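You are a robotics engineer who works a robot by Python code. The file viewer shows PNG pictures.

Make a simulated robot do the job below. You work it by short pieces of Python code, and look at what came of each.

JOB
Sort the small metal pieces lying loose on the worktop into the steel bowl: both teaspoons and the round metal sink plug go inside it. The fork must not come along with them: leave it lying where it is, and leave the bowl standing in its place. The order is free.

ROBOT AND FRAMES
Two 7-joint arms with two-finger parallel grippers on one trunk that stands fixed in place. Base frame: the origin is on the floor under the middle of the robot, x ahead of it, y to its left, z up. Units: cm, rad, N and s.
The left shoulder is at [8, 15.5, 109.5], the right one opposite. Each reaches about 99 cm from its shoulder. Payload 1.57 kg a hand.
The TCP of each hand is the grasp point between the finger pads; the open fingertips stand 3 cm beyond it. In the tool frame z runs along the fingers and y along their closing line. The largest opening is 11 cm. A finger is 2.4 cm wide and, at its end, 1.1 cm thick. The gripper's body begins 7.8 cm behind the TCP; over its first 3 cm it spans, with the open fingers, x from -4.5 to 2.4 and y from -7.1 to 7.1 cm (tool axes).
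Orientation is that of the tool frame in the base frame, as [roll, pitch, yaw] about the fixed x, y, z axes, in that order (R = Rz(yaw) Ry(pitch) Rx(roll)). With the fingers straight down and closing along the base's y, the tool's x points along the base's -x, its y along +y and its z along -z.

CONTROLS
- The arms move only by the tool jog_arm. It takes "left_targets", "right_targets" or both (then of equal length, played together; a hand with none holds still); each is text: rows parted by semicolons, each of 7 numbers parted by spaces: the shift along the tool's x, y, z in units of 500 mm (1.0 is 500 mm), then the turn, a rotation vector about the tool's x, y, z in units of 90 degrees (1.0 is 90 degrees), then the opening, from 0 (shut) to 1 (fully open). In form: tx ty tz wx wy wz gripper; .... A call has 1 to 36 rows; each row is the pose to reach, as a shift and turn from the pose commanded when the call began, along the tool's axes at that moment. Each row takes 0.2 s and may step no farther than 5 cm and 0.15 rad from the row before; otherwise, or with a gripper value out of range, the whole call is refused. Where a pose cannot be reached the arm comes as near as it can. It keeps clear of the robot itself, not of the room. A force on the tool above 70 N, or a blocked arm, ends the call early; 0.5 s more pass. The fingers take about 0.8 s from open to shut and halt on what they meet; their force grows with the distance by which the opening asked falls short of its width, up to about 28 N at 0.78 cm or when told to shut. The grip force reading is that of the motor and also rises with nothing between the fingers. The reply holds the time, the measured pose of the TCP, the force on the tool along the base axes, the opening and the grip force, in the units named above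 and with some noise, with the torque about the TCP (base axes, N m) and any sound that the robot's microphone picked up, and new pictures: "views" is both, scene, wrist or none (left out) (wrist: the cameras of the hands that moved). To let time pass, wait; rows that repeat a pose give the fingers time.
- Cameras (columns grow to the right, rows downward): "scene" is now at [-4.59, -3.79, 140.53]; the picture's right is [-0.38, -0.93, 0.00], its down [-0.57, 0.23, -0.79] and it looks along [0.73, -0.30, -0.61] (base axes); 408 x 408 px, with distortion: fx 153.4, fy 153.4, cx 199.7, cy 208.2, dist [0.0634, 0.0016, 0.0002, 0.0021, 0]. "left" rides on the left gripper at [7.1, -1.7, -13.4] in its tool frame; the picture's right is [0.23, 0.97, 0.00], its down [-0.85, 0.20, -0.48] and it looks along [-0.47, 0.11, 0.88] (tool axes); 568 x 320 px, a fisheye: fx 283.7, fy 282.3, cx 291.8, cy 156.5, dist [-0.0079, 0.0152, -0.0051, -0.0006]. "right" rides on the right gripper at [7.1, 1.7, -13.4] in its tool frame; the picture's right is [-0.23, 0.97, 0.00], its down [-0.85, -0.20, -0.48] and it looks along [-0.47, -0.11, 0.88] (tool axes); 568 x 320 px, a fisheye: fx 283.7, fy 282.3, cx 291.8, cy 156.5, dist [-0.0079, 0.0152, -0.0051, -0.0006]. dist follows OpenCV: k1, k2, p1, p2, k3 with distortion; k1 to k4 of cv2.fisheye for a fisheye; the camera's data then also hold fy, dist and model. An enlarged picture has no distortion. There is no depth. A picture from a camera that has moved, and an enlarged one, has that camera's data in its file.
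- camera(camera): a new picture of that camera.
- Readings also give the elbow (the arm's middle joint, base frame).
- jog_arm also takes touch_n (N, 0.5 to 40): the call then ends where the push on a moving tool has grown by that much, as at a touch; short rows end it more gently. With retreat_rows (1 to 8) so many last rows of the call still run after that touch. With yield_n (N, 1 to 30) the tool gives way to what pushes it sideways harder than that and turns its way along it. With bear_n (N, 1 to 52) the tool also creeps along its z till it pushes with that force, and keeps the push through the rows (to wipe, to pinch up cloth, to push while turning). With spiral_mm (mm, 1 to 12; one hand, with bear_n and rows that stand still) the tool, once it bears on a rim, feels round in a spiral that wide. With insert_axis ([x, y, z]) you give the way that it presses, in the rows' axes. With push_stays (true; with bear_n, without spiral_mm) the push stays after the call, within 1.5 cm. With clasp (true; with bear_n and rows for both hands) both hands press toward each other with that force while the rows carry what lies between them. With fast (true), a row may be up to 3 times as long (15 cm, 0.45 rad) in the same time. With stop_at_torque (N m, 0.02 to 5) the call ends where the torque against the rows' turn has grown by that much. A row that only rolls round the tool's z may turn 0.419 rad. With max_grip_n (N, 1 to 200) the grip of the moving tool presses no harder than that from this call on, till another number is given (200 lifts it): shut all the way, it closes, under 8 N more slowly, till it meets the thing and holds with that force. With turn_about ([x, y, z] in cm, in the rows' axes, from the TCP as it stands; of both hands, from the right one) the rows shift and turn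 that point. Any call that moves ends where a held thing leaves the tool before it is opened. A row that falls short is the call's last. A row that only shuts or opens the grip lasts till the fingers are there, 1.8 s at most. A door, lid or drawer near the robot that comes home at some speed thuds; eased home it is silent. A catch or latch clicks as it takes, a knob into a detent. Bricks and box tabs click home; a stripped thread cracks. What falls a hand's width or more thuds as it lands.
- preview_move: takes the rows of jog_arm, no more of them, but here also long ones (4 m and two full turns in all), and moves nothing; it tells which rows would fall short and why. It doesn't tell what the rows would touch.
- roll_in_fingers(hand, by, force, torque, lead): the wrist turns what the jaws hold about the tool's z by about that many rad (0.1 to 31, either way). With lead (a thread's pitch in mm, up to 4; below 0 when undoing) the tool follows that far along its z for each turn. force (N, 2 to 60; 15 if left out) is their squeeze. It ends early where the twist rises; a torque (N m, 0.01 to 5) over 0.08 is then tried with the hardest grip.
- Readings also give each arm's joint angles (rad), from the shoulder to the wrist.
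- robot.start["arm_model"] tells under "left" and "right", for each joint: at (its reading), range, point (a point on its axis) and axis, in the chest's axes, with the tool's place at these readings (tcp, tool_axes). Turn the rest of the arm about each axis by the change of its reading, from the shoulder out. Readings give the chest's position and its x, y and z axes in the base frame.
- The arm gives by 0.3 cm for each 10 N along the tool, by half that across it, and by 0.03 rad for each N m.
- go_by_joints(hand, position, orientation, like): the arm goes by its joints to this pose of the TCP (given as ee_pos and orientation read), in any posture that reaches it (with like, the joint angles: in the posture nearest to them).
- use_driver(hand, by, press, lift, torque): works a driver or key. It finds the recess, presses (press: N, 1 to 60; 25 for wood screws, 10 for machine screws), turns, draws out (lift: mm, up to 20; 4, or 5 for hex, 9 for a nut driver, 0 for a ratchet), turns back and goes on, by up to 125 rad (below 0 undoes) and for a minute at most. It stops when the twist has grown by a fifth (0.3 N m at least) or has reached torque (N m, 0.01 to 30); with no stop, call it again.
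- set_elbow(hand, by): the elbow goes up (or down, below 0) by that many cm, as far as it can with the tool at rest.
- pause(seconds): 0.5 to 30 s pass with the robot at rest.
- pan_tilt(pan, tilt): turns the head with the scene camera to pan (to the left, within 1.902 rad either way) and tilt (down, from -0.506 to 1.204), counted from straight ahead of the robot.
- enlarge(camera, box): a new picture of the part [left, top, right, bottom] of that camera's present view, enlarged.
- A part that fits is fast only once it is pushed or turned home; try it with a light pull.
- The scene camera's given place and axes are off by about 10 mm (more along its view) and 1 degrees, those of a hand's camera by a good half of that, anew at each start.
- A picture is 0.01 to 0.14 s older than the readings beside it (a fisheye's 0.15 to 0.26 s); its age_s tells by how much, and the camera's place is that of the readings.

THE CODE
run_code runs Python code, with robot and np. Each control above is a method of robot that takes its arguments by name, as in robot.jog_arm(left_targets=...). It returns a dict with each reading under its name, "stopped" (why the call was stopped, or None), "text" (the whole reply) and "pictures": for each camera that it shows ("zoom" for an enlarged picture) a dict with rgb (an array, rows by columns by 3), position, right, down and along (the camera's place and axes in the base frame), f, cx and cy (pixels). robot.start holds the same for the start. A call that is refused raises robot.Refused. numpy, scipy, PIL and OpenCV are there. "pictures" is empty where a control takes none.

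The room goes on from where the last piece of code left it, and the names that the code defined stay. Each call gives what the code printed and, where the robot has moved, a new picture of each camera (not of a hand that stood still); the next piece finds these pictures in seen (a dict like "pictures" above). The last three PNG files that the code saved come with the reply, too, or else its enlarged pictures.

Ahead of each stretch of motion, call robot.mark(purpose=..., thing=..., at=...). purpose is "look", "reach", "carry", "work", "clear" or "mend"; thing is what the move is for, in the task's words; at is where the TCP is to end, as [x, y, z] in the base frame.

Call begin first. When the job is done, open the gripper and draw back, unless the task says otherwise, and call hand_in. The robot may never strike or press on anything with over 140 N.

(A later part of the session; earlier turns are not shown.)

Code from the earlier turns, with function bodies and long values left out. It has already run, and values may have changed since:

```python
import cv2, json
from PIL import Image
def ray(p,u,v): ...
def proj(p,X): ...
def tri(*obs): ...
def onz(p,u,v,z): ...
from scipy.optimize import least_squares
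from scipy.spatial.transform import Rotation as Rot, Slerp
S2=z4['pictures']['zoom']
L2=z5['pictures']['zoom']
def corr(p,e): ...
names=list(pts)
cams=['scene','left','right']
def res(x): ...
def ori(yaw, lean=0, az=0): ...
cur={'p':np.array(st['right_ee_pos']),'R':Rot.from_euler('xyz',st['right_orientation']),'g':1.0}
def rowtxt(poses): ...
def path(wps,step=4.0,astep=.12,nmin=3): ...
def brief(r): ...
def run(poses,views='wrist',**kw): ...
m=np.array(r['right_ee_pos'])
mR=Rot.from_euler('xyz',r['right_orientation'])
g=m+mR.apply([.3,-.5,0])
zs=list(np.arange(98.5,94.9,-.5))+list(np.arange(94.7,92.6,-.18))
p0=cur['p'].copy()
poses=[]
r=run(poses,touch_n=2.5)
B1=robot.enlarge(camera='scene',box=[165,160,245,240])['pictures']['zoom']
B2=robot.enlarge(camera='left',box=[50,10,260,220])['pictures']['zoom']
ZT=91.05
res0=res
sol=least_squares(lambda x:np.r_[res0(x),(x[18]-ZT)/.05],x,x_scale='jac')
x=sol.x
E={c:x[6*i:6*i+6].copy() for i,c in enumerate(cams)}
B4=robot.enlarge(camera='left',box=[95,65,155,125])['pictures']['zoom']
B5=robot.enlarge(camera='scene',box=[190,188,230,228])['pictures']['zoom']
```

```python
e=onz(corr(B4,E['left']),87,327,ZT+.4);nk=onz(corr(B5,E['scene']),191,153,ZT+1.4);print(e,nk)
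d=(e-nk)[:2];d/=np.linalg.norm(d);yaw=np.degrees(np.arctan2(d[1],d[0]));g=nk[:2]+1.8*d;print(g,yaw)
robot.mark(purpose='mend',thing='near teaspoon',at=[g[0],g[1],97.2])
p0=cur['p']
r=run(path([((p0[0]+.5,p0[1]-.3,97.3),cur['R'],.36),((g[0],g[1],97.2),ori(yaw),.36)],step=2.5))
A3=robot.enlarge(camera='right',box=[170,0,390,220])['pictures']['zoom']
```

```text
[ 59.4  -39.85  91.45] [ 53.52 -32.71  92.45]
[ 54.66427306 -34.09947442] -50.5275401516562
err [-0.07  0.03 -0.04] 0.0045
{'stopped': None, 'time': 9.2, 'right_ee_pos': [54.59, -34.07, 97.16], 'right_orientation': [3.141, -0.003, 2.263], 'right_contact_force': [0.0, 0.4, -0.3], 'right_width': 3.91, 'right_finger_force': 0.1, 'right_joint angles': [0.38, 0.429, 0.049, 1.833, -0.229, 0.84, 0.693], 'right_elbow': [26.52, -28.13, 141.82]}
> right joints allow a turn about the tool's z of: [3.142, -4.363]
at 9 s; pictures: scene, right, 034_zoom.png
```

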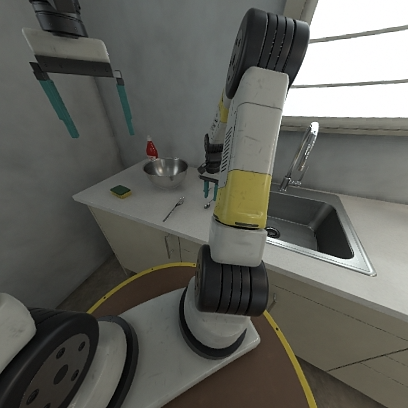

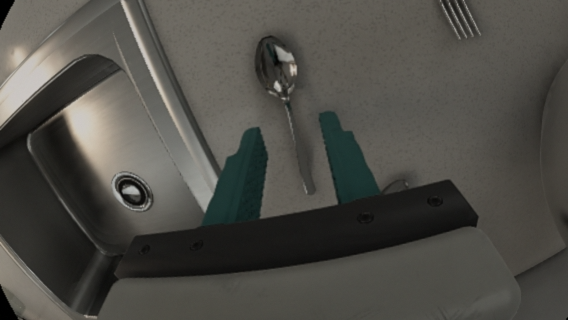

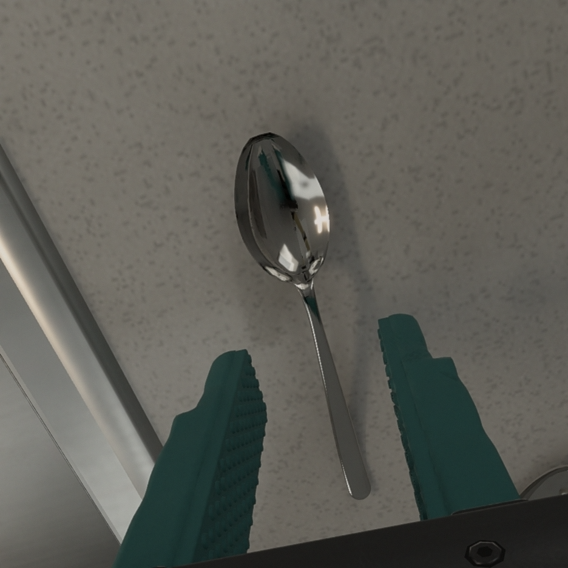

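```python
def meas(r): return np.array(r['right_ee_pos']),Rot.from_euler('xyz',r['right_orientation'])
m,mR=meas(r)
T=[mR.inv().apply(onz(A3,u,v,z)-m).round(2) for u,v,z in ((261,135,ZT+1),(307,290,ZT+1.4),(362,498,ZT+.4))];print(T)
g=m+mR.apply([T[1][0]-1.8,T[1][1],0]);g[2]=94.27;print(g)
robot.mark(purpose='reach',thing='near teaspoon',at=list(g))
ps=path([(g,cur['R'],.3)],step=1.0)
r=run(ps+[(g,cur['R'],0.0)])
A4=robot.enlarge(camera='right',box=[170,0,390,220])['pictures']['zoom']
```

```text
[array([ 6.06, -0.2 ,  5.13]), array([1.65, 0.03, 4.71]), array([-7.01,  0.06,  5.69])]
[ 54.70883012 -34.16632868  94.27      ]
err [-0.04  0.02 -0.07] 0.0007
{'stopped': None, 'time': 10.8, 'right_ee_pos': [54.67, -34.15, 94.2], 'right_orientation': [3.141, 0.0, 2.26], 'right_contact_force': [0.7, -0.1, 0.6], 'right_width': 0.51, 'right_finger_force': 28.1, 'right_joint angles': [0.38, 0.476, 0.038, 1.85, -0.237, 0.773, 0.7], 'right_elbow': [27.73, -28.82, 140.89]}
> right joints allow a turn about the tool's z of: [3.142, -4.363]
at 11 s; pictures: scene, right, 037_zoom.png
```

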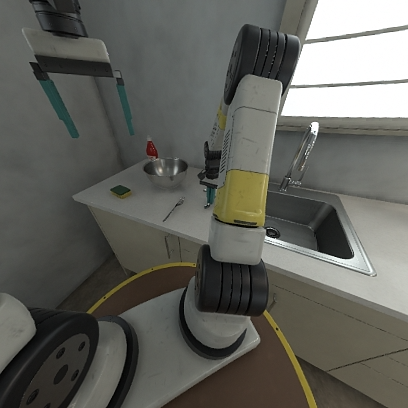

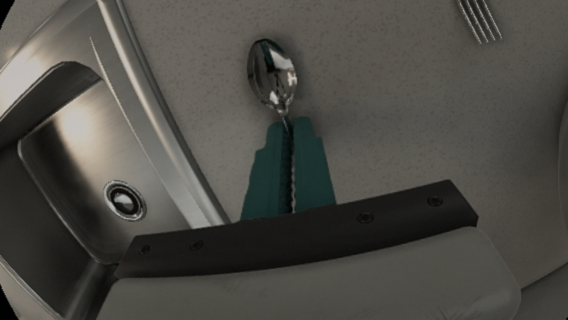

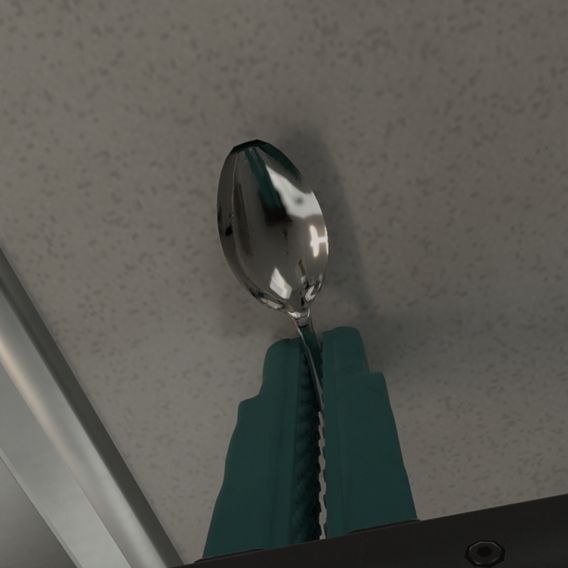

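```python
robot.mark(purpose='carry',thing='near teaspoon',at=[82,-17.5,96])
ps=path([((55.5,-33.6,101),ori(-51),0),((66,-27,111),ori(-56,8,34),0),((80.5,-18.3,109),ori(-60,17,30),0)],step=3.5)
pv=robot.preview_move(right_targets=rowtxt(ps))['text'];print(len(ps),pv)
if pv.startswith('every'):
    r=run(ps)
    C1=robot.enlarge(camera='scene',box=[130,128,200,198])['pictures']['zoom']
    c1=robot.camera(camera='right')['pictures']['right']
    def overlay(p,fn,circles,k=2):
        a=cv2.resize(p['rgb'],None,fx=k,fy=k,interpolation=cv2.INTER_CUBIC);t=np.linspace(0,6.28,90)
        for cx,cy,z,rad in circles:
            for u,v in proj(p,np.c_[cx+rad*np.cos(t),cy+rad*np.sin(t),z+0*t]): cv2.circle(a,(int((u+.5)*k),int((v+.5)*k)),1,(255,0,0),-1)
        Image.fromarray(a).save(fn)
    overlay(c1,'ov.png',[(81.8,-17.9,103.25,13),(81.8,-17.9,91.4,5.5)])
    overlay(corr(C1,E['scene']),'ov2.png',[(81.8,-17.9,103.25,13)])
```

```text
15 every row is in reach
err [-0.08  0.15  0.09] 0.0042
{'stopped': None, 'time': 14.3, 'right_ee_pos': [80.42, -18.15, 109.09], 'right_orientation': [2.841, 0.0, 2.096], 'right_contact_force': [-0.3, -1.0, -0.4], 'right_width': 0.51, 'right_finger_force': 28.1, 'right_joint angles': [0.093, 0.803, 0.127, 0.904, -0.101, 1.18, 1.033], 'right_elbow': [38.92, -21.7, 133.3]}
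> right joints allow a turn about the tool's z of: [2.094, -4.363]
at 14 s; pictures: scene, right, ov.png, ov2.png
```

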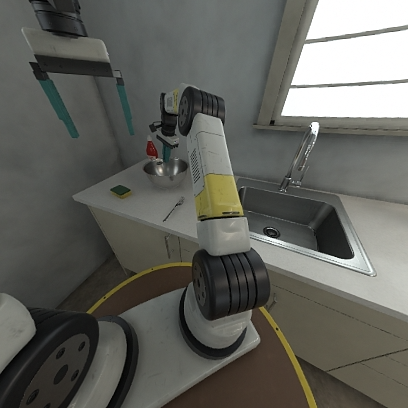

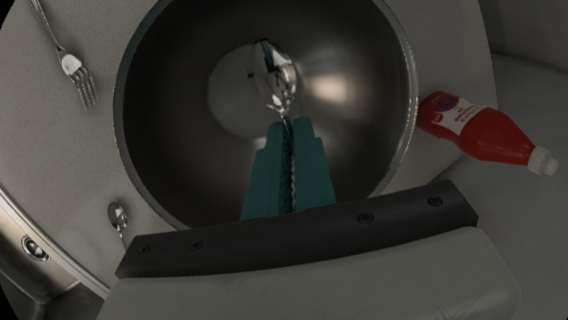

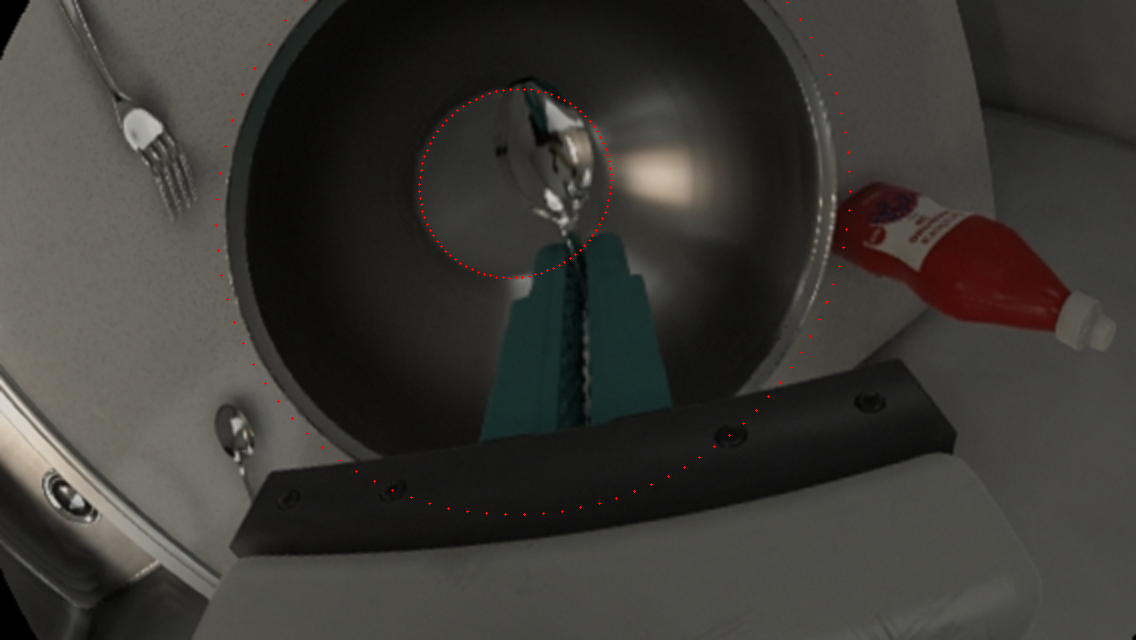

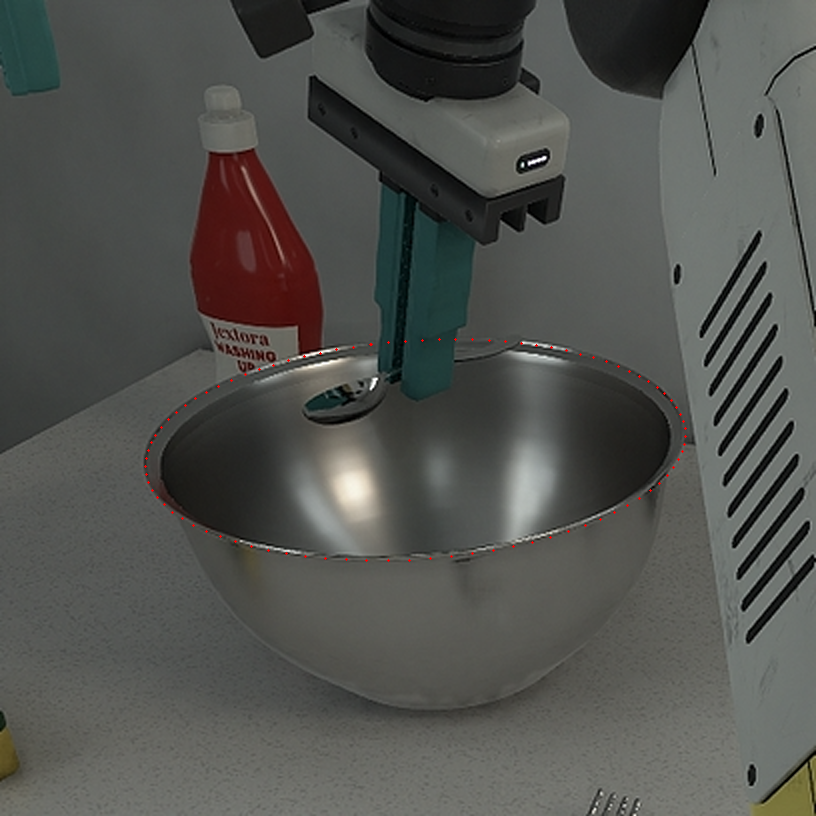

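```python
Rb=ori(-60,10,30)
robot.mark(purpose='carry',thing='near teaspoon',at=[81.85,-17.4,95.2])
r=run(path([((81.85,-17.4,96.8),Rb,0)],step=3),views='none')
r=run([((81.85,-17.4,z),Rb,0) for z in np.arange(96.55,94.5,-.2)],touch_n=1.5)
D1=robot.enlarge(camera='right',box=[150,0,410,240])['pictures']['zoom']
```

```text
err [-0.13 -0.02 -0.02] 0.0033
{'stopped': None, 'time': 16.2, 'right_ee_pos': [81.72, -17.42, 96.78], 'right_orientation': [2.967, 0.002, 2.097], 'right_contact_force': [0.7, 0.5, 0.0], 'right_width': 0.51, 'right_finger_force': 28.2, 'right_joint angles': [0.056, 1.004, 0.068, 0.845, -0.141, 1.14, 1.056], 'right_elbow': [43.09, -20.12, 126.78]}
> right joints allow a turn about the tool's z of: [2.094, -4.363]
err [-0.03  0.03  1.31] 0.0033
{'stopped': "stopped in row 7 (right hand): the force on the tool changed by as much as was asked; the commanded pose now lies on the row's line, as far along as the tool got", 'time': 18.1, 'right_ee_pos': [81.82, -17.37, 95.86], 'right_orientation': [2.967, 0.002, 2.097], 'right_contact_force': [-0.2, 0.2, -0.8], 'right_width': 0.51, 'right_finger_force': 27.5, 'right_joint angles': [0.056, 1.016, 0.066, 0.85, -0.14, 1.122, 1.058], 'right_elbow': [43.1, -20.0, 126.26]}
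> right joints allow a turn about the tool's z of: [2.094, -4.363]
> stopped in row 7 (right hand): the force on the tool changed by as much as was asked; the commanded pose now lies on the row's line, as far along as the tool got
at 18 s; pictures: scene, right, 046_zoom.png
```

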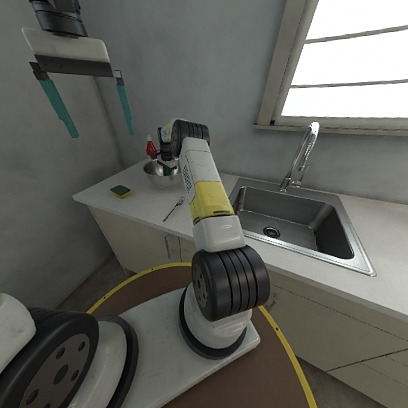

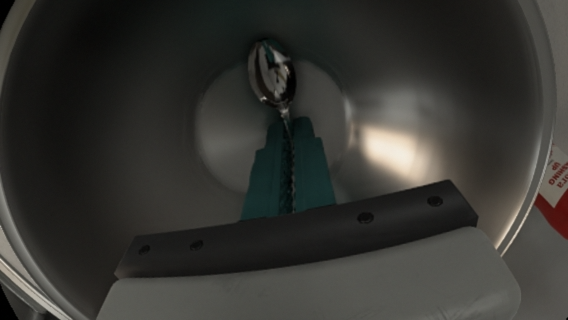

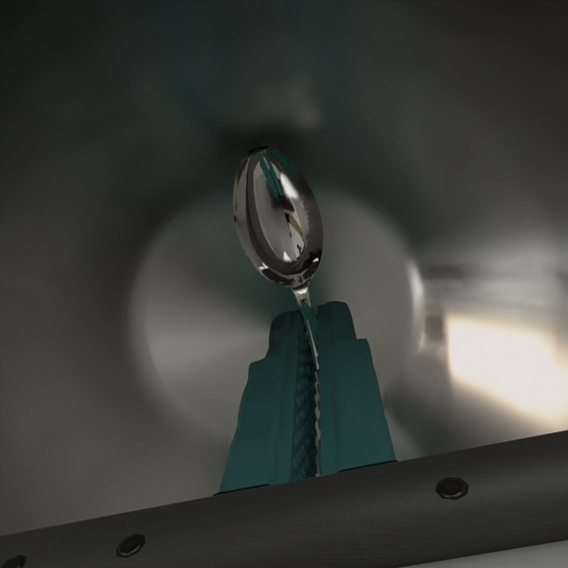

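```python
print('B from above bowl',onz(c1,113,202,ZT+1),onz(c1,121,232,ZT+1.4))
robot.mark(purpose='clear',thing='near teaspoon',at=list(cur['p']))
r=run([(cur['p'],cur['R'],.33)])
Image.fromarray(robot.camera(camera='right')['pictures']['right']['rgb']).save('rel.png')
robot.mark(purpose='reach',thing='far teaspoon',at=[66.9,-40.6,94.25])
ps=path([((80.3,-18.4,106),ori(-61,13,28),.36),((74,-29,110),ori(-70,10,10),.36),((67.6,-39.5,104.5),ori(-79,2,0),.36),((66.9,-40.6,97.4),ori(-80.8),.36)],step=3.8)
pv=robot.preview_move(right_targets=rowtxt(ps))['text'];print(len(ps),pv)
for p,R,g in ps:
    t=p+R.apply([0,0,3]);print(t.round(1),round(np.hypot(t[0]-81.8,t[1]+17.9),1))
if pv.startswith('every'):
    r=run(ps)
    A5=robot.enlarge(camera='right',box=[170,0,390,220])['pictures']['zoom']
    Image.fromarray(A5['rgb']).save('a5.png')
```

```text
B from above bowl [ 66.28 -34.23  92.05] [ 67.3  -38.57  92.45]
err [-0.03 -0.03  0.01] 0.001
{'stopped': None, 'time': 19.0, 'right_ee_pos': [81.79, -17.4, 95.87], 'right_orientation': [2.968, 0.002, 2.097], 'right_contact_force': [0.1, -0.4, 0.0], 'right_width': 3.61, 'right_finger_force': 0.0, 'right_joint angles': [0.056, 1.016, 0.066, 0.85, -0.14, 1.124, 1.056], 'right_elbow': [43.1, -20.0, 126.26]}
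> right joints allow a turn about the tool's z of: [2.094, -4.363]
15 every row is in reach
[ 82.3 -17.1  94.4] 0.9
[ 82.1 -17.2  97.2] 0.7
[ 81.6 -17.6 100.7] 0.4
[ 80.9 -18.1 103.1] 0.9
[ 79.7 -19.8 104.7] 2.9
[ 77.8 -23.  106. ] 6.4
[ 75.9 -26.6 106.8] 10.5
[ 74.  -29.7 107. ] 14.1
[ 72.  -32.9 106.2] 18.0
[ 69.9 -36.1 104.7] 21.8
[ 68.3 -38.6 102.8] 24.7
[ 67.5 -39.8 100.6] 26.2
[ 67.1 -40.4  97.8] 26.9
[ 66.9 -40.6  95.6] 27.1
[ 66.9 -40.6  94.4] 27.2
err [-0.1   0.09  0.11] 0.0052
{'stopped': None, 'time': 22.9, 'right_ee_pos': [66.8, -40.51, 97.51], 'right_orientation': [3.138, -0.003, 1.729], 'right_contact_force': [0.9, 0.0, -0.3], 'right_width': 3.9, 'right_finger_force': 0.1, 'right_joint angles': [0.339, 0.737, -0.059, 1.239, -0.117, 1.105, 1.08], 'right_elbow': [35.51, -29.39, 133.82]}
> right joints allow a turn about the tool's z of: [2.443, -4.538]
at 23 s; pictures: scene, right, rel.png, a5.png
```

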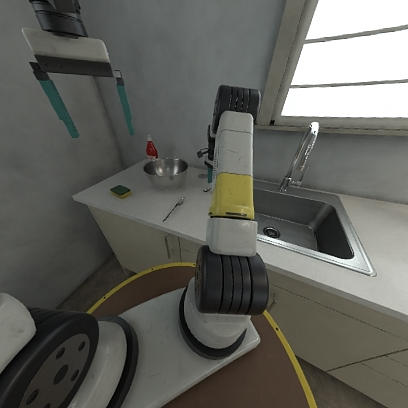

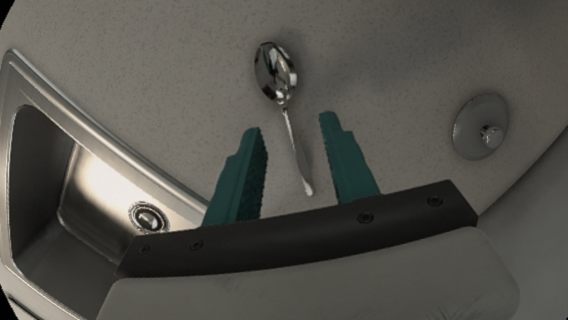

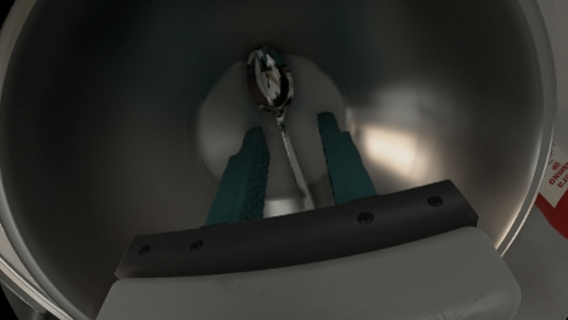

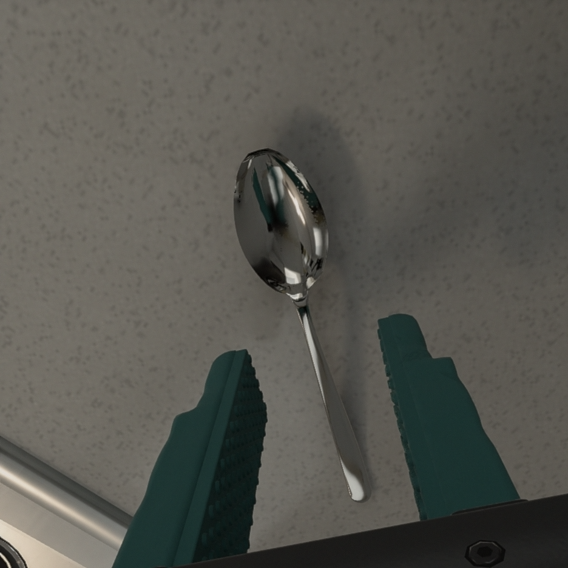

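```python
P1=robot.enlarge(camera='right',box=[432,75,532,175])['pictures']['zoom']
m,mR=meas(r)
T=[mR.inv().apply(onz(A5,u,v,z)-m).round(2) for u,v,z in ((259,151,ZT+1),(302,304,ZT+1.4),(360,500,ZT+.4))];print(T)
g=m+mR.apply([T[1][0]-1.8,T[1][1],3]);g[2]=94.27;print(g)
robot.mark(purpose='reach',thing='far teaspoon',at=list(g))
ps=path([(g,cur['R'],.3)],step=1.0)
r=run(ps+[(g,cur['R'],0.0)])
A6=robot.enlarge(camera='right',box=[170,0,390,220])['pictures']['zoom']
P2=robot.enlarge(camera='right',box=[452,85,552,185])['pictures']['zoom']
```

```text
[array([ 5.62, -0.4 ,  5.48]), array([ 1.11, -0.24,  5.06]), array([-7.39, -0.04,  6.04])]
[ 66.68092899 -41.21860249  94.27      ]
err [ 0.06  0.17 -0.05] 0.0052
{'stopped': None, 'time': 24.9, 'right_ee_pos': [66.74, -41.05, 94.22], 'right_orientation': [-3.141, -0.005, 1.73], 'right_contact_force': [-0.6, -0.7, 0.4], 'right_width': 0.52, 'right_finger_force': 28.4, 'right_joint angles': [0.353, 0.775, -0.063, 1.257, -0.113, 1.052, 1.07], 'right_elbow': [36.08, -30.59, 132.9]}
> right joints allow a turn about the tool's z of: [2.443, -4.538]
at 25 s; pictures: scene, right, 054_zoom.png, 056_zoom.png, 057_zoom.png
```

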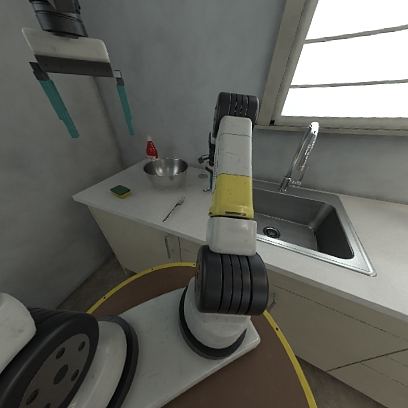

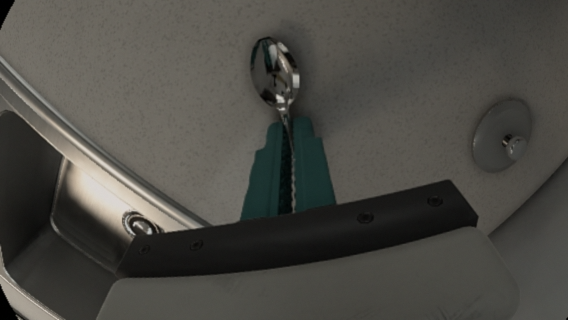

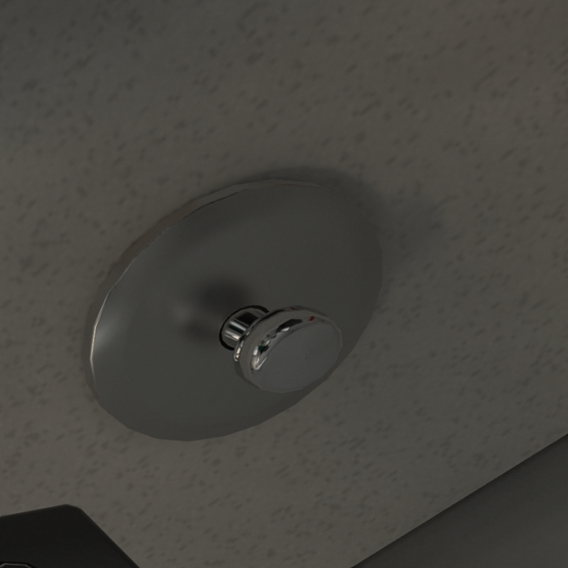

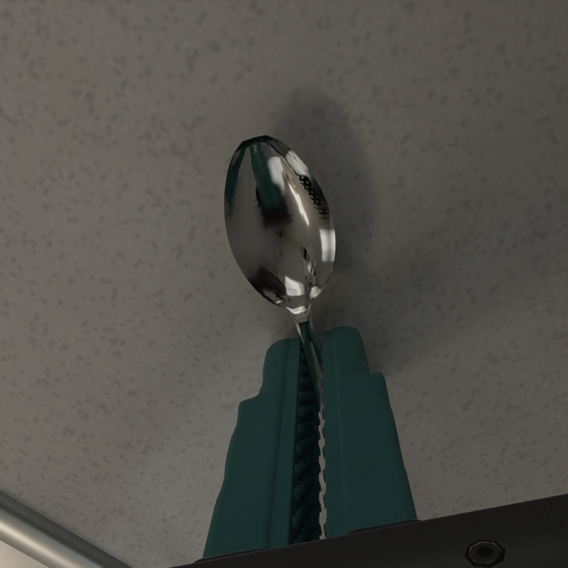

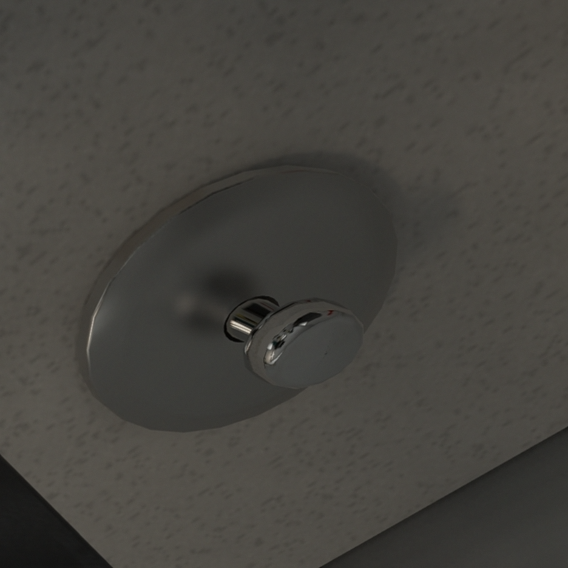

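```python
robot.mark(purpose='carry',thing='far teaspoon',at=[79.5,-18.2,95.8])
ps=path([((66.9,-40.9,101),ori(-80),0),((71,-32.5,110.5),ori(-72,8,18),0),((78.8,-18.8,108.5),ori(-60,14,30),0)],step=3.5)
pv=robot.preview_move(right_targets=rowtxt(ps))['text'];print(len(ps),pv)
ok=True
for p,R,g in ps:
    for a in (6.3,0,-7):
        t=p+R.apply([a,0,3]);dd=np.hypot(np.hypot(t[0]-81.8,t[1]+17.9)-13,t[2]-103.2)
        if dd<2.8: print('close',t,dd);ok=False
if pv.startswith('every') and ok:
    r=run(ps)
    c2=robot.camera(camera='right')['pictures']['right']
    overlay(c2,'ov.png',[(81.8,-17.9,103.25,13),(81.8,-17.9,91.4,5.5)])
```

```text
14 every row is in reach
err [-0.05  0.01 -0.2 ] 0.0055
{'stopped': None, 'time': 28.8, 'right_ee_pos': [78.75, -18.79, 108.3], 'right_orientation': [2.899, 0.005, 2.093], 'right_contact_force': [-0.9, 0.1, -0.2], 'right_width': 0.52, 'right_finger_force': 28.1, 'right_joint angles': [0.066, 0.777, 0.059, 0.958, -0.079, 1.189, 1.025], 'right_elbow': [38.24, -21.42, 134.4]}
> right joints allow a turn about the tool's z of: [2.269, -4.363]
at 29 s; pictures: scene, right, ov.png
```

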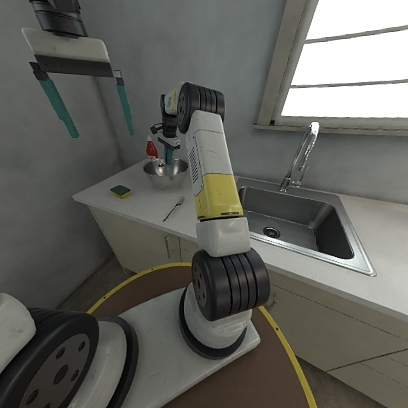

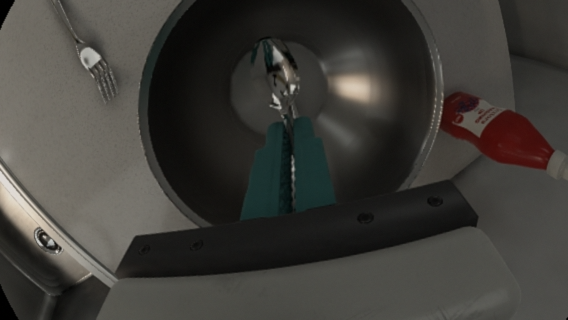

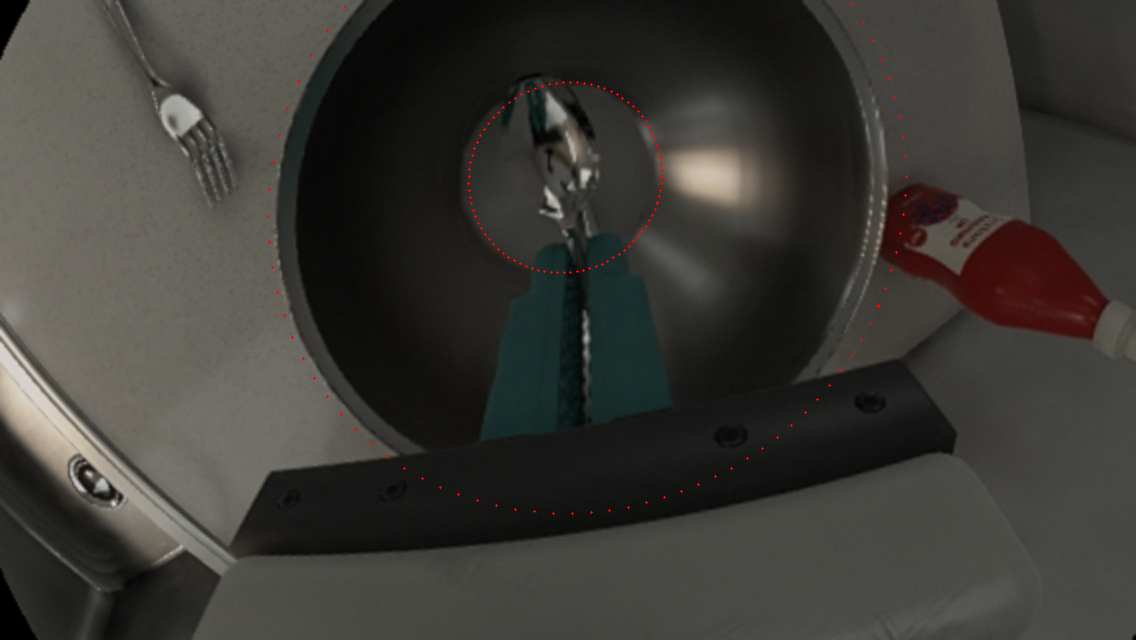

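```python
Rb=ori(-60,5,30)
robot.mark(purpose='carry',thing='far teaspoon',at=[79.3,-18.6,96])
r=run(path([((79.3,-18.6,97.0),Rb,0)],step=3),views='none')
r=run([((79.3,-18.6,z),Rb,0) for z in np.arange(96.8,95.0,-.2)],touch_n=1.5)
D2=robot.enlarge(camera='right',box=[150,0,410,240])['pictures']['zoom']
def fitc(p,l,z):
    P=np.array([onz(p,u,v,z) for u,v in l]);s=least_squares(lambda a:np.hypot(P[:,0]-a[0],P[:,1]-a[1])-a[2],[*P.mean(0)[:2],2]);return s.x.round(2),np.std(s.fun).round(2)
print('disc',fitc(P1,[(92,355),(97,397),(130,430),(190,440),(255,425),(375,300),(381,250),(355,205),(290,181),(230,192),(160,232),(112,290)],ZT+.3))
print('disc',fitc(P2,[(88,350),(93,390),(125,420),(180,432),(245,418),(385,298),(397,240),(365,190),(300,166),(235,182),(160,228),(108,288)],ZT+.3))
Sc=corr(S2,E['scene']);Lc=corr(L2,E['left'])
print('top',tri((P1,297,355),(P2,313,351),(Sc,186,131),(Lc,290,339)),'foot',tri((P1,246,329),(P2,253,320),(Sc,186,155),(Lc,318,316)))
print('knob',fitc(P1,[(238,360),(250,330),(275,312),(305,307),(333,320),(342,345),(325,377),(290,392),(255,385)],93.3))
```

```text
err [ 0.12 -0.09 -0.08] 0.0021
{'stopped': None, 'time': 30.5, 'right_ee_pos': [79.42, -18.69, 96.92], 'right_orientation': [3.055, -0.002, 2.094], 'right_contact_force': [0.4, -0.2, -0.8], 'right_width': 0.52, 'right_finger_force': 27.7, 'right_joint angles': [0.052, 0.983, 0.045, 0.876, -0.161, 1.204, 1.063], 'right_elbow': [42.56, -20.26, 127.77]}
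> right joints allow a turn about the tool's z of: [2.094, -4.363]
err [ 0.07 -0.11  1.16] 0.0042
{'stopped': "stopped in row 5 (right hand): the force on the tool changed by as much as was asked; the commanded pose now lies on the row's line, as far along as the tool got", 'time': 32.0, 'right_ee_pos': [79.37, -18.71, 96.36], 'right_orientation': [3.053, -0.004, 2.094], 'right_contact_force': [0.3, 0.1, -1.2], 'right_width': 0.52, 'right_finger_force': 28.2, 'right_joint angles': [0.052, 0.983, 0.044, 0.89, -0.159, 1.19, 1.065], 'right_elbow': [42.57, -20.07, 127.34]}
> right joints allow a turn about the tool's z of: [2.094, -4.363]
> stopped in row 5 (right hand): the force on the tool changed by as much as was asked; the commanded pose now lies on the row's line, as far along as the tool got
disc (array([ 83.5 , -42.4 ,   3.22]), np.float64(0.04))
disc (array([ 83.01, -42.16,   3.15]), np.float64(0.04))
top (array([ 83.31, -42.03,  93.89]), [0.28, 0.69, 0.32, 0.67]) foot (array([ 83.45, -42.12,  92.19]), [0.26, 0.6, 0.23, 0.64])
knob (array([ 83.35, -42.3 ,   1.06]), np.float64(0.09))
at 32 s; pictures: scene, right, 065_zoom.png
```

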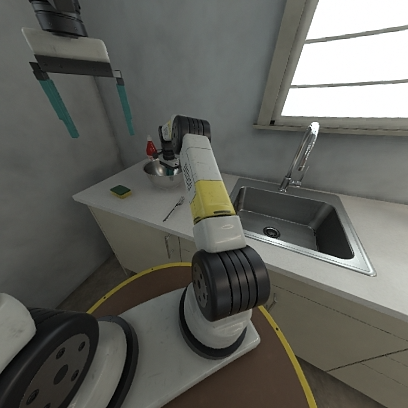

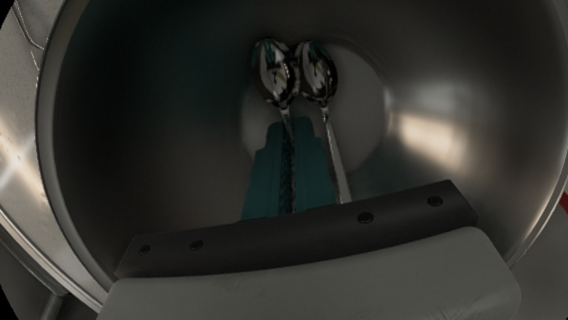

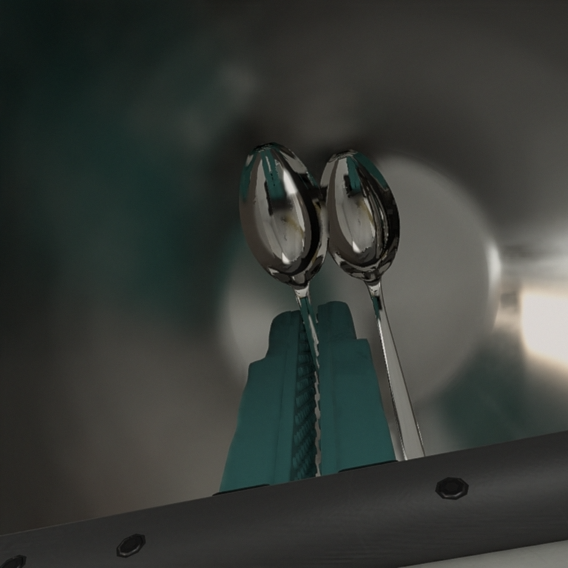

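```python
robot.mark(purpose='clear',thing='far teaspoon',at=list(cur['p']))
r=run([(cur['p'],cur['R'],.26)])
Image.fromarray(robot.camera(camera='right')['pictures']['right']['rgb']).save('rel.png')
Rp=ori(-19.5,20,-19.5);K=np.array([83.4,-42.2,93.2]);zt_=Rp.apply([0,0,1])
robot.mark(purpose='reach',thing='round metal sink plug',at=list(K-2.1*zt_))
ps=path([((78.6,-19.4,106.5),ori(-56,10,20),.3),((78.8,-30,110),ori(-38,18,-8),.42),((79.9,-40,105.5),ori(-22,20,-19),.42),(K-6.2*zt_,Rp,.42)],step=3.6)
pv=robot.preview_move(right_targets=rowtxt(ps))['text'];print(len(ps),pv)
def rimgap(ps,tp):
    return min(np.hypot(np.hypot(t[0]-81.7,t[1]+17.9)-12.7,t[2]-103) for p,R,g in ps for t in p+R.apply(tp))
gap=rimgap(ps,[[0,3.4,3],[0,-3.4,3],[0,4,-2],[0,-4,-2]]);print(gap)
if pv.startswith('every') and gap>2.5:
    r=run(ps)
    A7=robot.enlarge(camera='right',box=[200,40,380,220])['pictures']['zoom']
    Image.fromarray(A7['rgb']).save('a7.png')
    A8=robot.enlarge(camera='left',box=[70,150,130,210])['pictures']['zoom']
    Image.fromarray(A8['rgb']).save('a8.png')
```

```text
err [-0.07  0.   -0.04] 0.002
{'stopped': None, 'time': 32.8, 'right_ee_pos': [79.3, -18.71, 96.32], 'right_orientation': [3.055, -0.004, 2.094], 'right_contact_force': [0.1, -0.1, 0.7], 'right_width': 2.95, 'right_finger_force': 0.1, 'right_joint angles': [0.054, 0.983, 0.044, 0.89, -0.159, 1.192, 1.065], 'right_elbow': [42.57, -20.07, 127.34]}
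> right joints allow a turn about the tool's z of: [2.094, -4.363]
15 every row is in reach
3.256564435844992
err [-0.39  0.1   0.02] 0.0053
{'stopped': None, 'time': 36.9, 'right_ee_pos': [81.01, -41.39, 99.05], 'right_orientation': [3.138, 0.353, 2.799], 'right_contact_force': [-0.2, 0.3, -0.1], 'right_width': 4.59, 'right_finger_force': 0.2, 'right_joint angles': [0.354, 0.911, 0.105, 0.913, -0.295, 0.927, 0.141], 'right_elbow': [39.58, -29.62, 128.63]}
> right joints allow a turn about the tool's z of: [3.142, -3.316]
at 37 s; pictures: scene, right, rel.png, a7.png, a8.png
```

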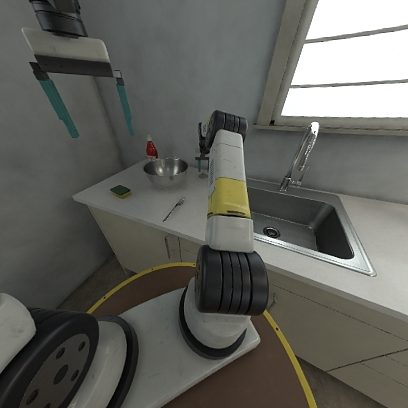

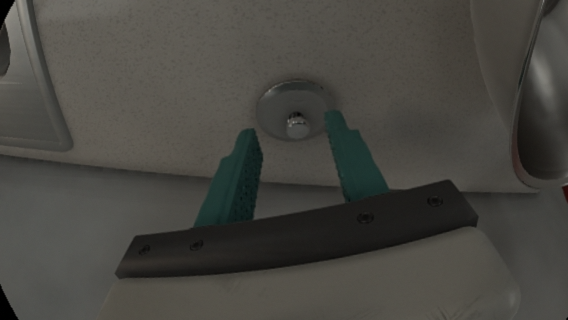

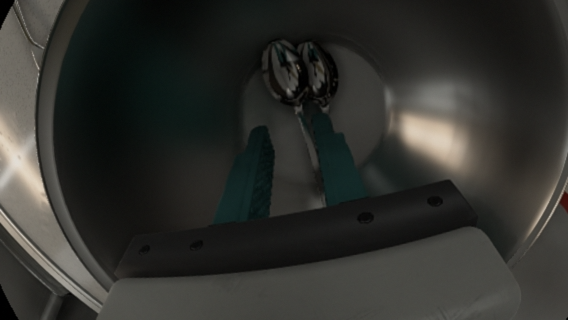

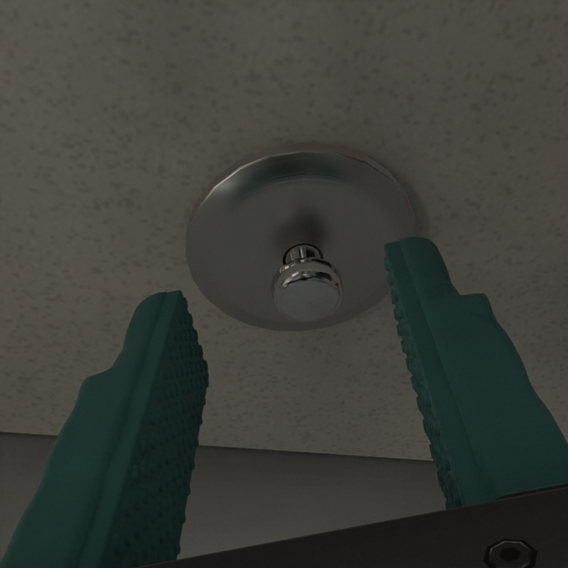

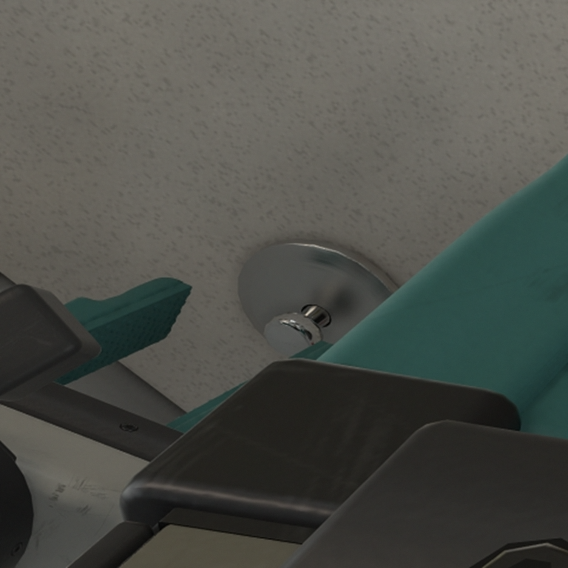

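```python
m,mR=meas(r)
for q in (A7,corr(A7,E['right'])):
    print('disc',fitc(q,[(188,235),(200,205),(240,167),(300,151),(360,160),(400,190),(416,225),(375,305),(330,325),(290,330),(240,318),(200,285)],ZT+.35))
    print('top',tri((P1,297,355),(P2,313,351),(q,308,300)),'foot',tri((P1,246,329),(P2,253,320),(q,303,260)))
print(A7['position'], m+mR.apply([7.1,1.7,-13.4]),cur['p'])
A9=robot.enlarge(camera='scene',box=[185,150,225,190])['pictures']['zoom']
print([proj(corr(A9,E['scene']),m+mR.apply([a,b,3]))[0].round() for a,b in ((.8,2.3),(.8,-2.3))])
```

```text
disc (array([ 84.49, -42.36,   3.21]), np.float64(0.02))
top (array([ 87.55, -44.35,  89.32]), [0.31, 0.22, 0.52]) foot (array([ 87.21, -44.16,  87.8 ]), [0.3, 0.2, 0.5])
disc (array([ 84.79, -42.31,   3.31]), np.float64(0.02))
top (array([ 88.12, -44.58,  88.86]), [0.42, 0.28, 0.69]) foot (array([ 87.73, -44.37,  87.33]), [0.41, 0.26, 0.67])
[ 70.97 -36.03 109.04] [ 70.92453489 -36.03918768 109.17483091] [ 81.01 -41.39  99.05]
[array([156., 221.]), array([228., 221.])]
at 37 s; pictures: 074_zoom.png
```

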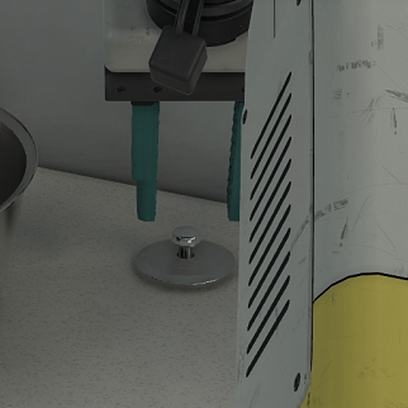

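```python
Sc=corr(A9,E['scene']);Lc=corr(A8,E['left'])
print('top',tri((Sc,185,232),(A7,308,300)),tri((Sc,185,232),(A7,308,300),(Lc,288,340)))
print('foot',tri((Sc,185,255),(A7,303,260)),tri((Sc,185,255),(A7,303,260),(Lc,316,317)))
for z in (91.4,91.8,92.2,92.6,93,93.4,93.8): print(z,proj(A7,[84.49,-42.36,z]).round(),proj(Sc,[84.49,-42.36,z]).round())
K=np.array([84.5,-42.38,93.1])
print(robot.preview_move(right_targets=rowtxt(path([(K-2.15*zt_,Rp,.4)],step=1.2)))['text'],K-2.15*zt_)
```

```text
top (array([ 84.27, -42.32,  93.69]), [0.01, 0.01]) (array([ 84.39, -42.35,  93.6 ]), [0.04, 0.03, 0.04])
foot (array([ 84.38, -42.38,  91.96]), [0.04, 0.04]) (array([ 84.46, -42.4 ,  91.9 ]), [0.06, 0.03, 0.03])
91.4 [[302. 249.]] [[183. 262.]]
91.8 [[304. 259.]] [[183. 257.]]
92.2 [[305. 268.]] [[184. 251.]]
92.6 [[306. 278.]] [[184. 246.]]
93 [[308. 288.]] [[184. 240.]]
93.4 [[309. 298.]] [[184. 235.]]
93.8 [[311. 309.]] [[184. 229.]]
every row is in reach [ 83.80683489 -42.13453736  95.12033913]
at 37 s; pictures: scene
```

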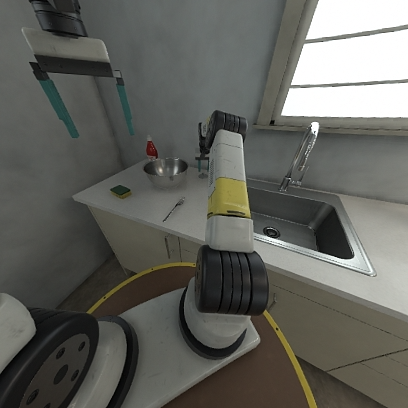

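```python
cur['p']=(cur['p']+np.array([83.4,-42.2,93.2])-6.2*zt_)/2;cur['R']=Rp
K=np.array([84.42,-42.37,93.15]);g=K-2.12*zt_
robot.mark(purpose='reach',thing='round metal sink plug',at=list(g))
r=run(path([(g,Rp,.38)],step=1.2)+[(g,Rp,0.0)])
A10=robot.enlarge(camera='right',box=[200,40,380,220])['pictures']['zoom']
A11=robot.enlarge(camera='scene',box=[185,150,225,190])['pictures']['zoom']
A12=robot.enlarge(camera='left',box=[70,150,130,210])['pictures']['zoom']
```

```text
err [0.06 0.23 0.16] 0.0061
{'stopped': None, 'time': 40.1, 'right_ee_pos': [83.8, -41.9, 95.3], 'right_orientation': [-3.137, 0.347, 2.799], 'right_contact_force': [0.2, 1.4, 0.7], 'right_width': 1.94, 'right_finger_force': 27.8, 'right_joint angles': [0.344, 1.066, 0.099, 0.705, -0.295, 0.983, 0.119], 'right_elbow': [42.19, -29.88, 123.07]}
> right joints allow a turn about the tool's z of: [3.142, -3.316]
at 40 s; pictures: scene, right, 078_zoom.png, 079_zoom.png, 080_zoom.png
```

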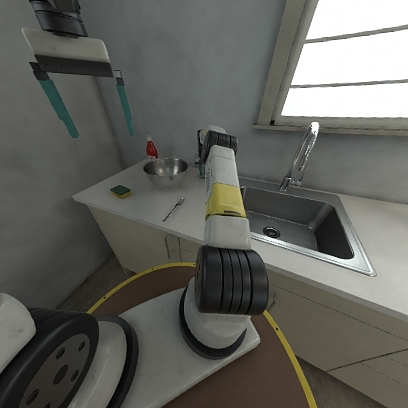

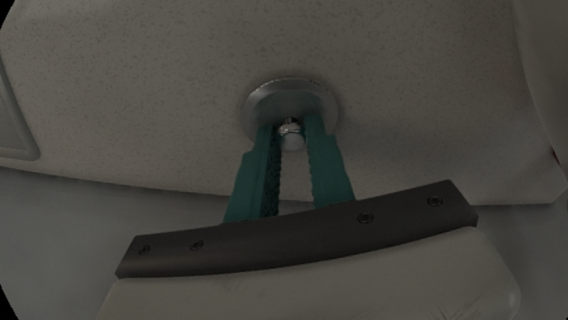

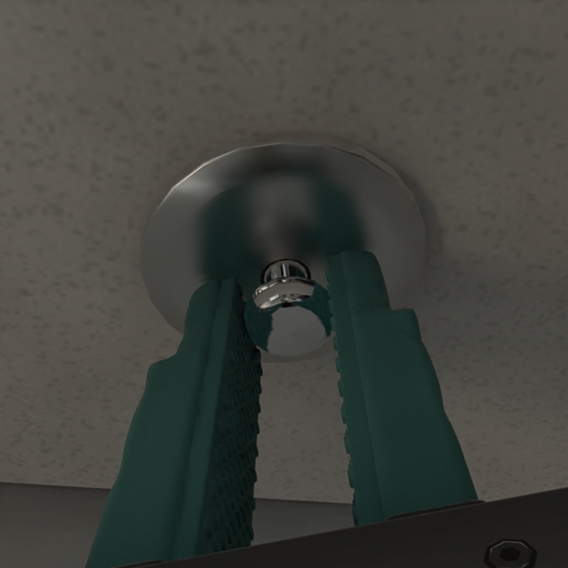

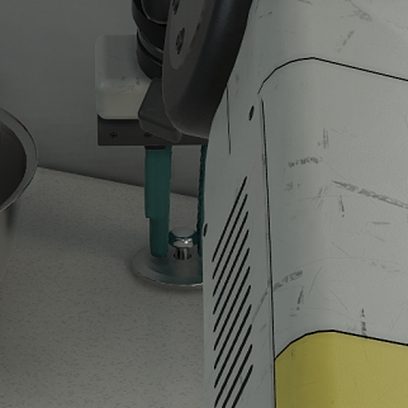

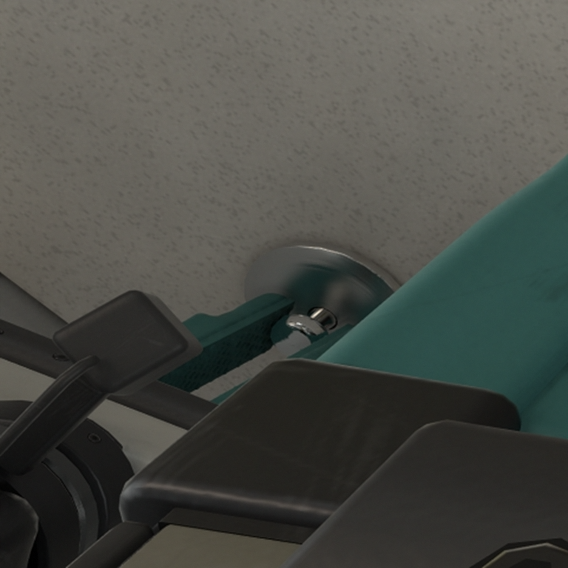

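```python
robot.mark(purpose='carry',thing='round metal sink plug',at=[84.5,-17,96.9])
ps=path([((82.3,-41.3,103),Rp,0),((81,-33,111),ori(-15,20,-15),0),((82.3,-18,109.5),ori(-8,20,-8),0)],step=3.3)
pv=robot.preview_move(right_targets=rowtxt(ps))['text'];print(len(ps),pv)
disc=[Rp.inv().apply(np.array([.7+3.3*np.cos(t),-.25+3.3*np.sin(t),-4.25])) for t in np.arange(0,6.28,.5)]
gap=rimgap(ps,disc+[[0,7.1,-7.8],[2.4,7.1,-7.8],[-4.5,7.1,-7.8]]);print(gap)
if pv.startswith('every') and gap>2.5:
    r=run(ps)
    D3=robot.enlarge(camera='right',box=[190,0,390,200])['pictures']['zoom']
    D4=robot.enlarge(camera='left',box=[150,170,230,250])['pictures']['zoom']
    D5=robot.enlarge(camera='scene',box=[130,128,200,198])['pictures']['zoom']
```

```text
14 every row is in reach
3.1934776403171323
err [ 0.1   0.34 -0.04] 0.0032
{'stopped': None, 'time': 43.5, 'right_ee_pos': [82.4, -17.66, 109.46], 'right_orientation': [-3.139, 0.349, 3.005], 'right_contact_force': [-0.3, -0.2, -0.1], 'right_width': 1.94, 'right_finger_force': 28.3, 'right_joint angles': [0.023, 0.806, 0.143, 0.925, -0.367, 1.096, 0.284], 'right_elbow': [38.87, -19.56, 133.36]}
> right joints allow a turn about the tool's z of: [2.967, -3.491]
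at 43 s; pictures: scene, right, 084_zoom.png, 085_zoom.png, 086_zoom.png
```

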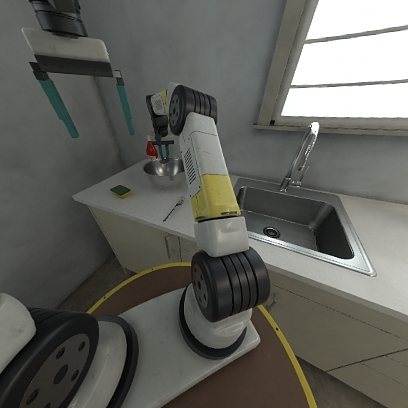

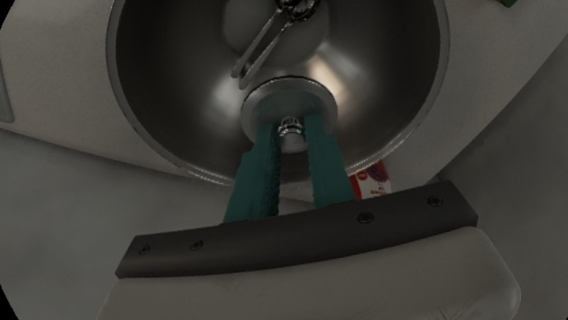

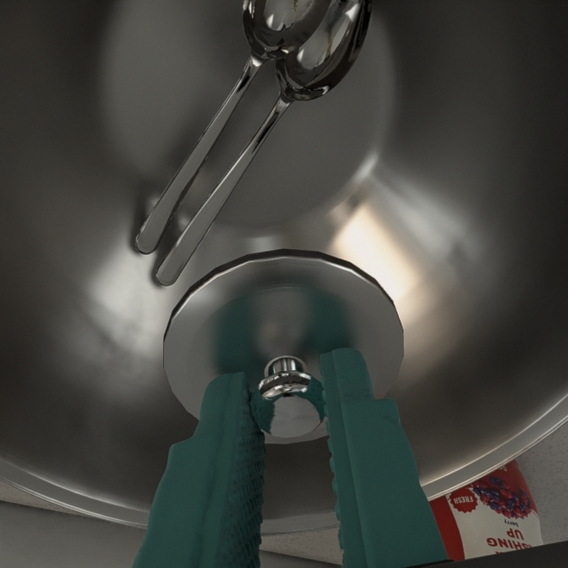

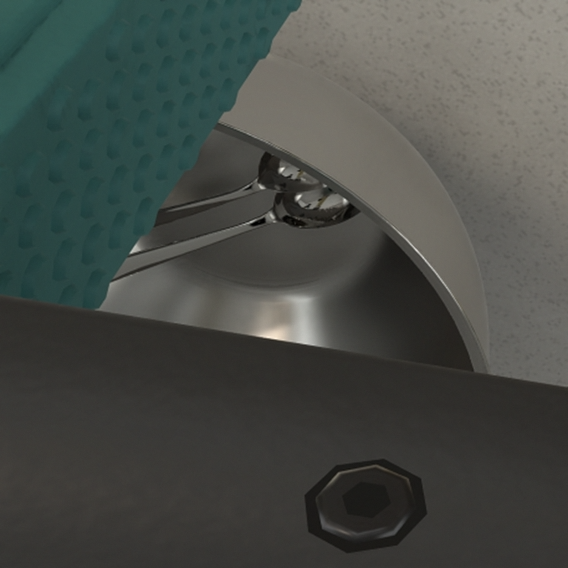

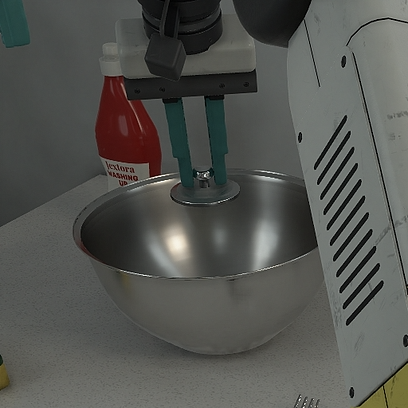

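```python
print(onz(D3,284,100,92.9),onz(D3,163,282,92.7),fitc(D3,[(103,70),(112,135),(220,222),(290,222),(350,185),(385,130),(395,80)],91.4))
Rb=cur['R'];q=(84.1,-16.6)
robot.mark(purpose='carry',thing='round metal sink plug',at=[*q,97])
r=run(path([((*q,98.1),Rb,0)],step=3),views='none')
r=run([((*q,z),Rb,0) for z in np.arange(97.9,95.7,-.2)],touch_n=1.5)
D6=robot.enlarge(camera='right',box=[170,0,410,220])['pictures']['zoom']
D7=robot.enlarge(camera='left',box=[150,170,230,250])['pictures']['zoom']
```

```text
[ 81.72 -16.32  92.9 ] [ 87.07 -24.2   92.7 ] (array([ 81.62, -17.56,   5.63]), np.float64(0.06))
err [ 0.11  0.13 -0.11] 0.0032
{'stopped': None, 'time': 45.1, 'right_ee_pos': [84.21, -16.47, 97.99], 'right_orientation': [-3.139, 0.349, 3.005], 'right_contact_force': [-0.5, 0.6, -1.5], 'right_width': 1.94, 'right_finger_force': 27.9, 'right_joint angles': [0.019, 0.93, 0.106, 1.009, -0.386, 0.888, 0.337], 'right_elbow': [41.87, -18.8, 129.66]}
> right joints allow a turn about the tool's z of: [2.967, -3.665]
err [0.17 0.06 2.  ] 0.0045
{'stopped': "stopped in row 3 (right hand): the force on the tool changed by as much as was asked; the commanded pose now lies on the row's line, as far along as the tool got", 'time': 46.2, 'right_ee_pos': [84.27, -16.54, 97.7], 'right_orientation': [-3.137, 0.348, 3.003], 'right_contact_force': [-1.1, -0.2, -0.9], 'right_width': 1.94, 'right_finger_force': 27.6, 'right_joint angles': [0.017, 0.935, 0.105, 1.009, -0.386, 0.883, 0.34], 'right_elbow': [41.97, -18.8, 129.32]}
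> right joints allow a turn about the tool's z of: [2.967, -3.665]
> stopped in row 3 (right hand): the force on the tool changed by as much as was asked; the commanded pose now lies on the row's line, as far along as the tool got
at 46 s; pictures: scene, right, 090_zoom.png, 091_zoom.png
```

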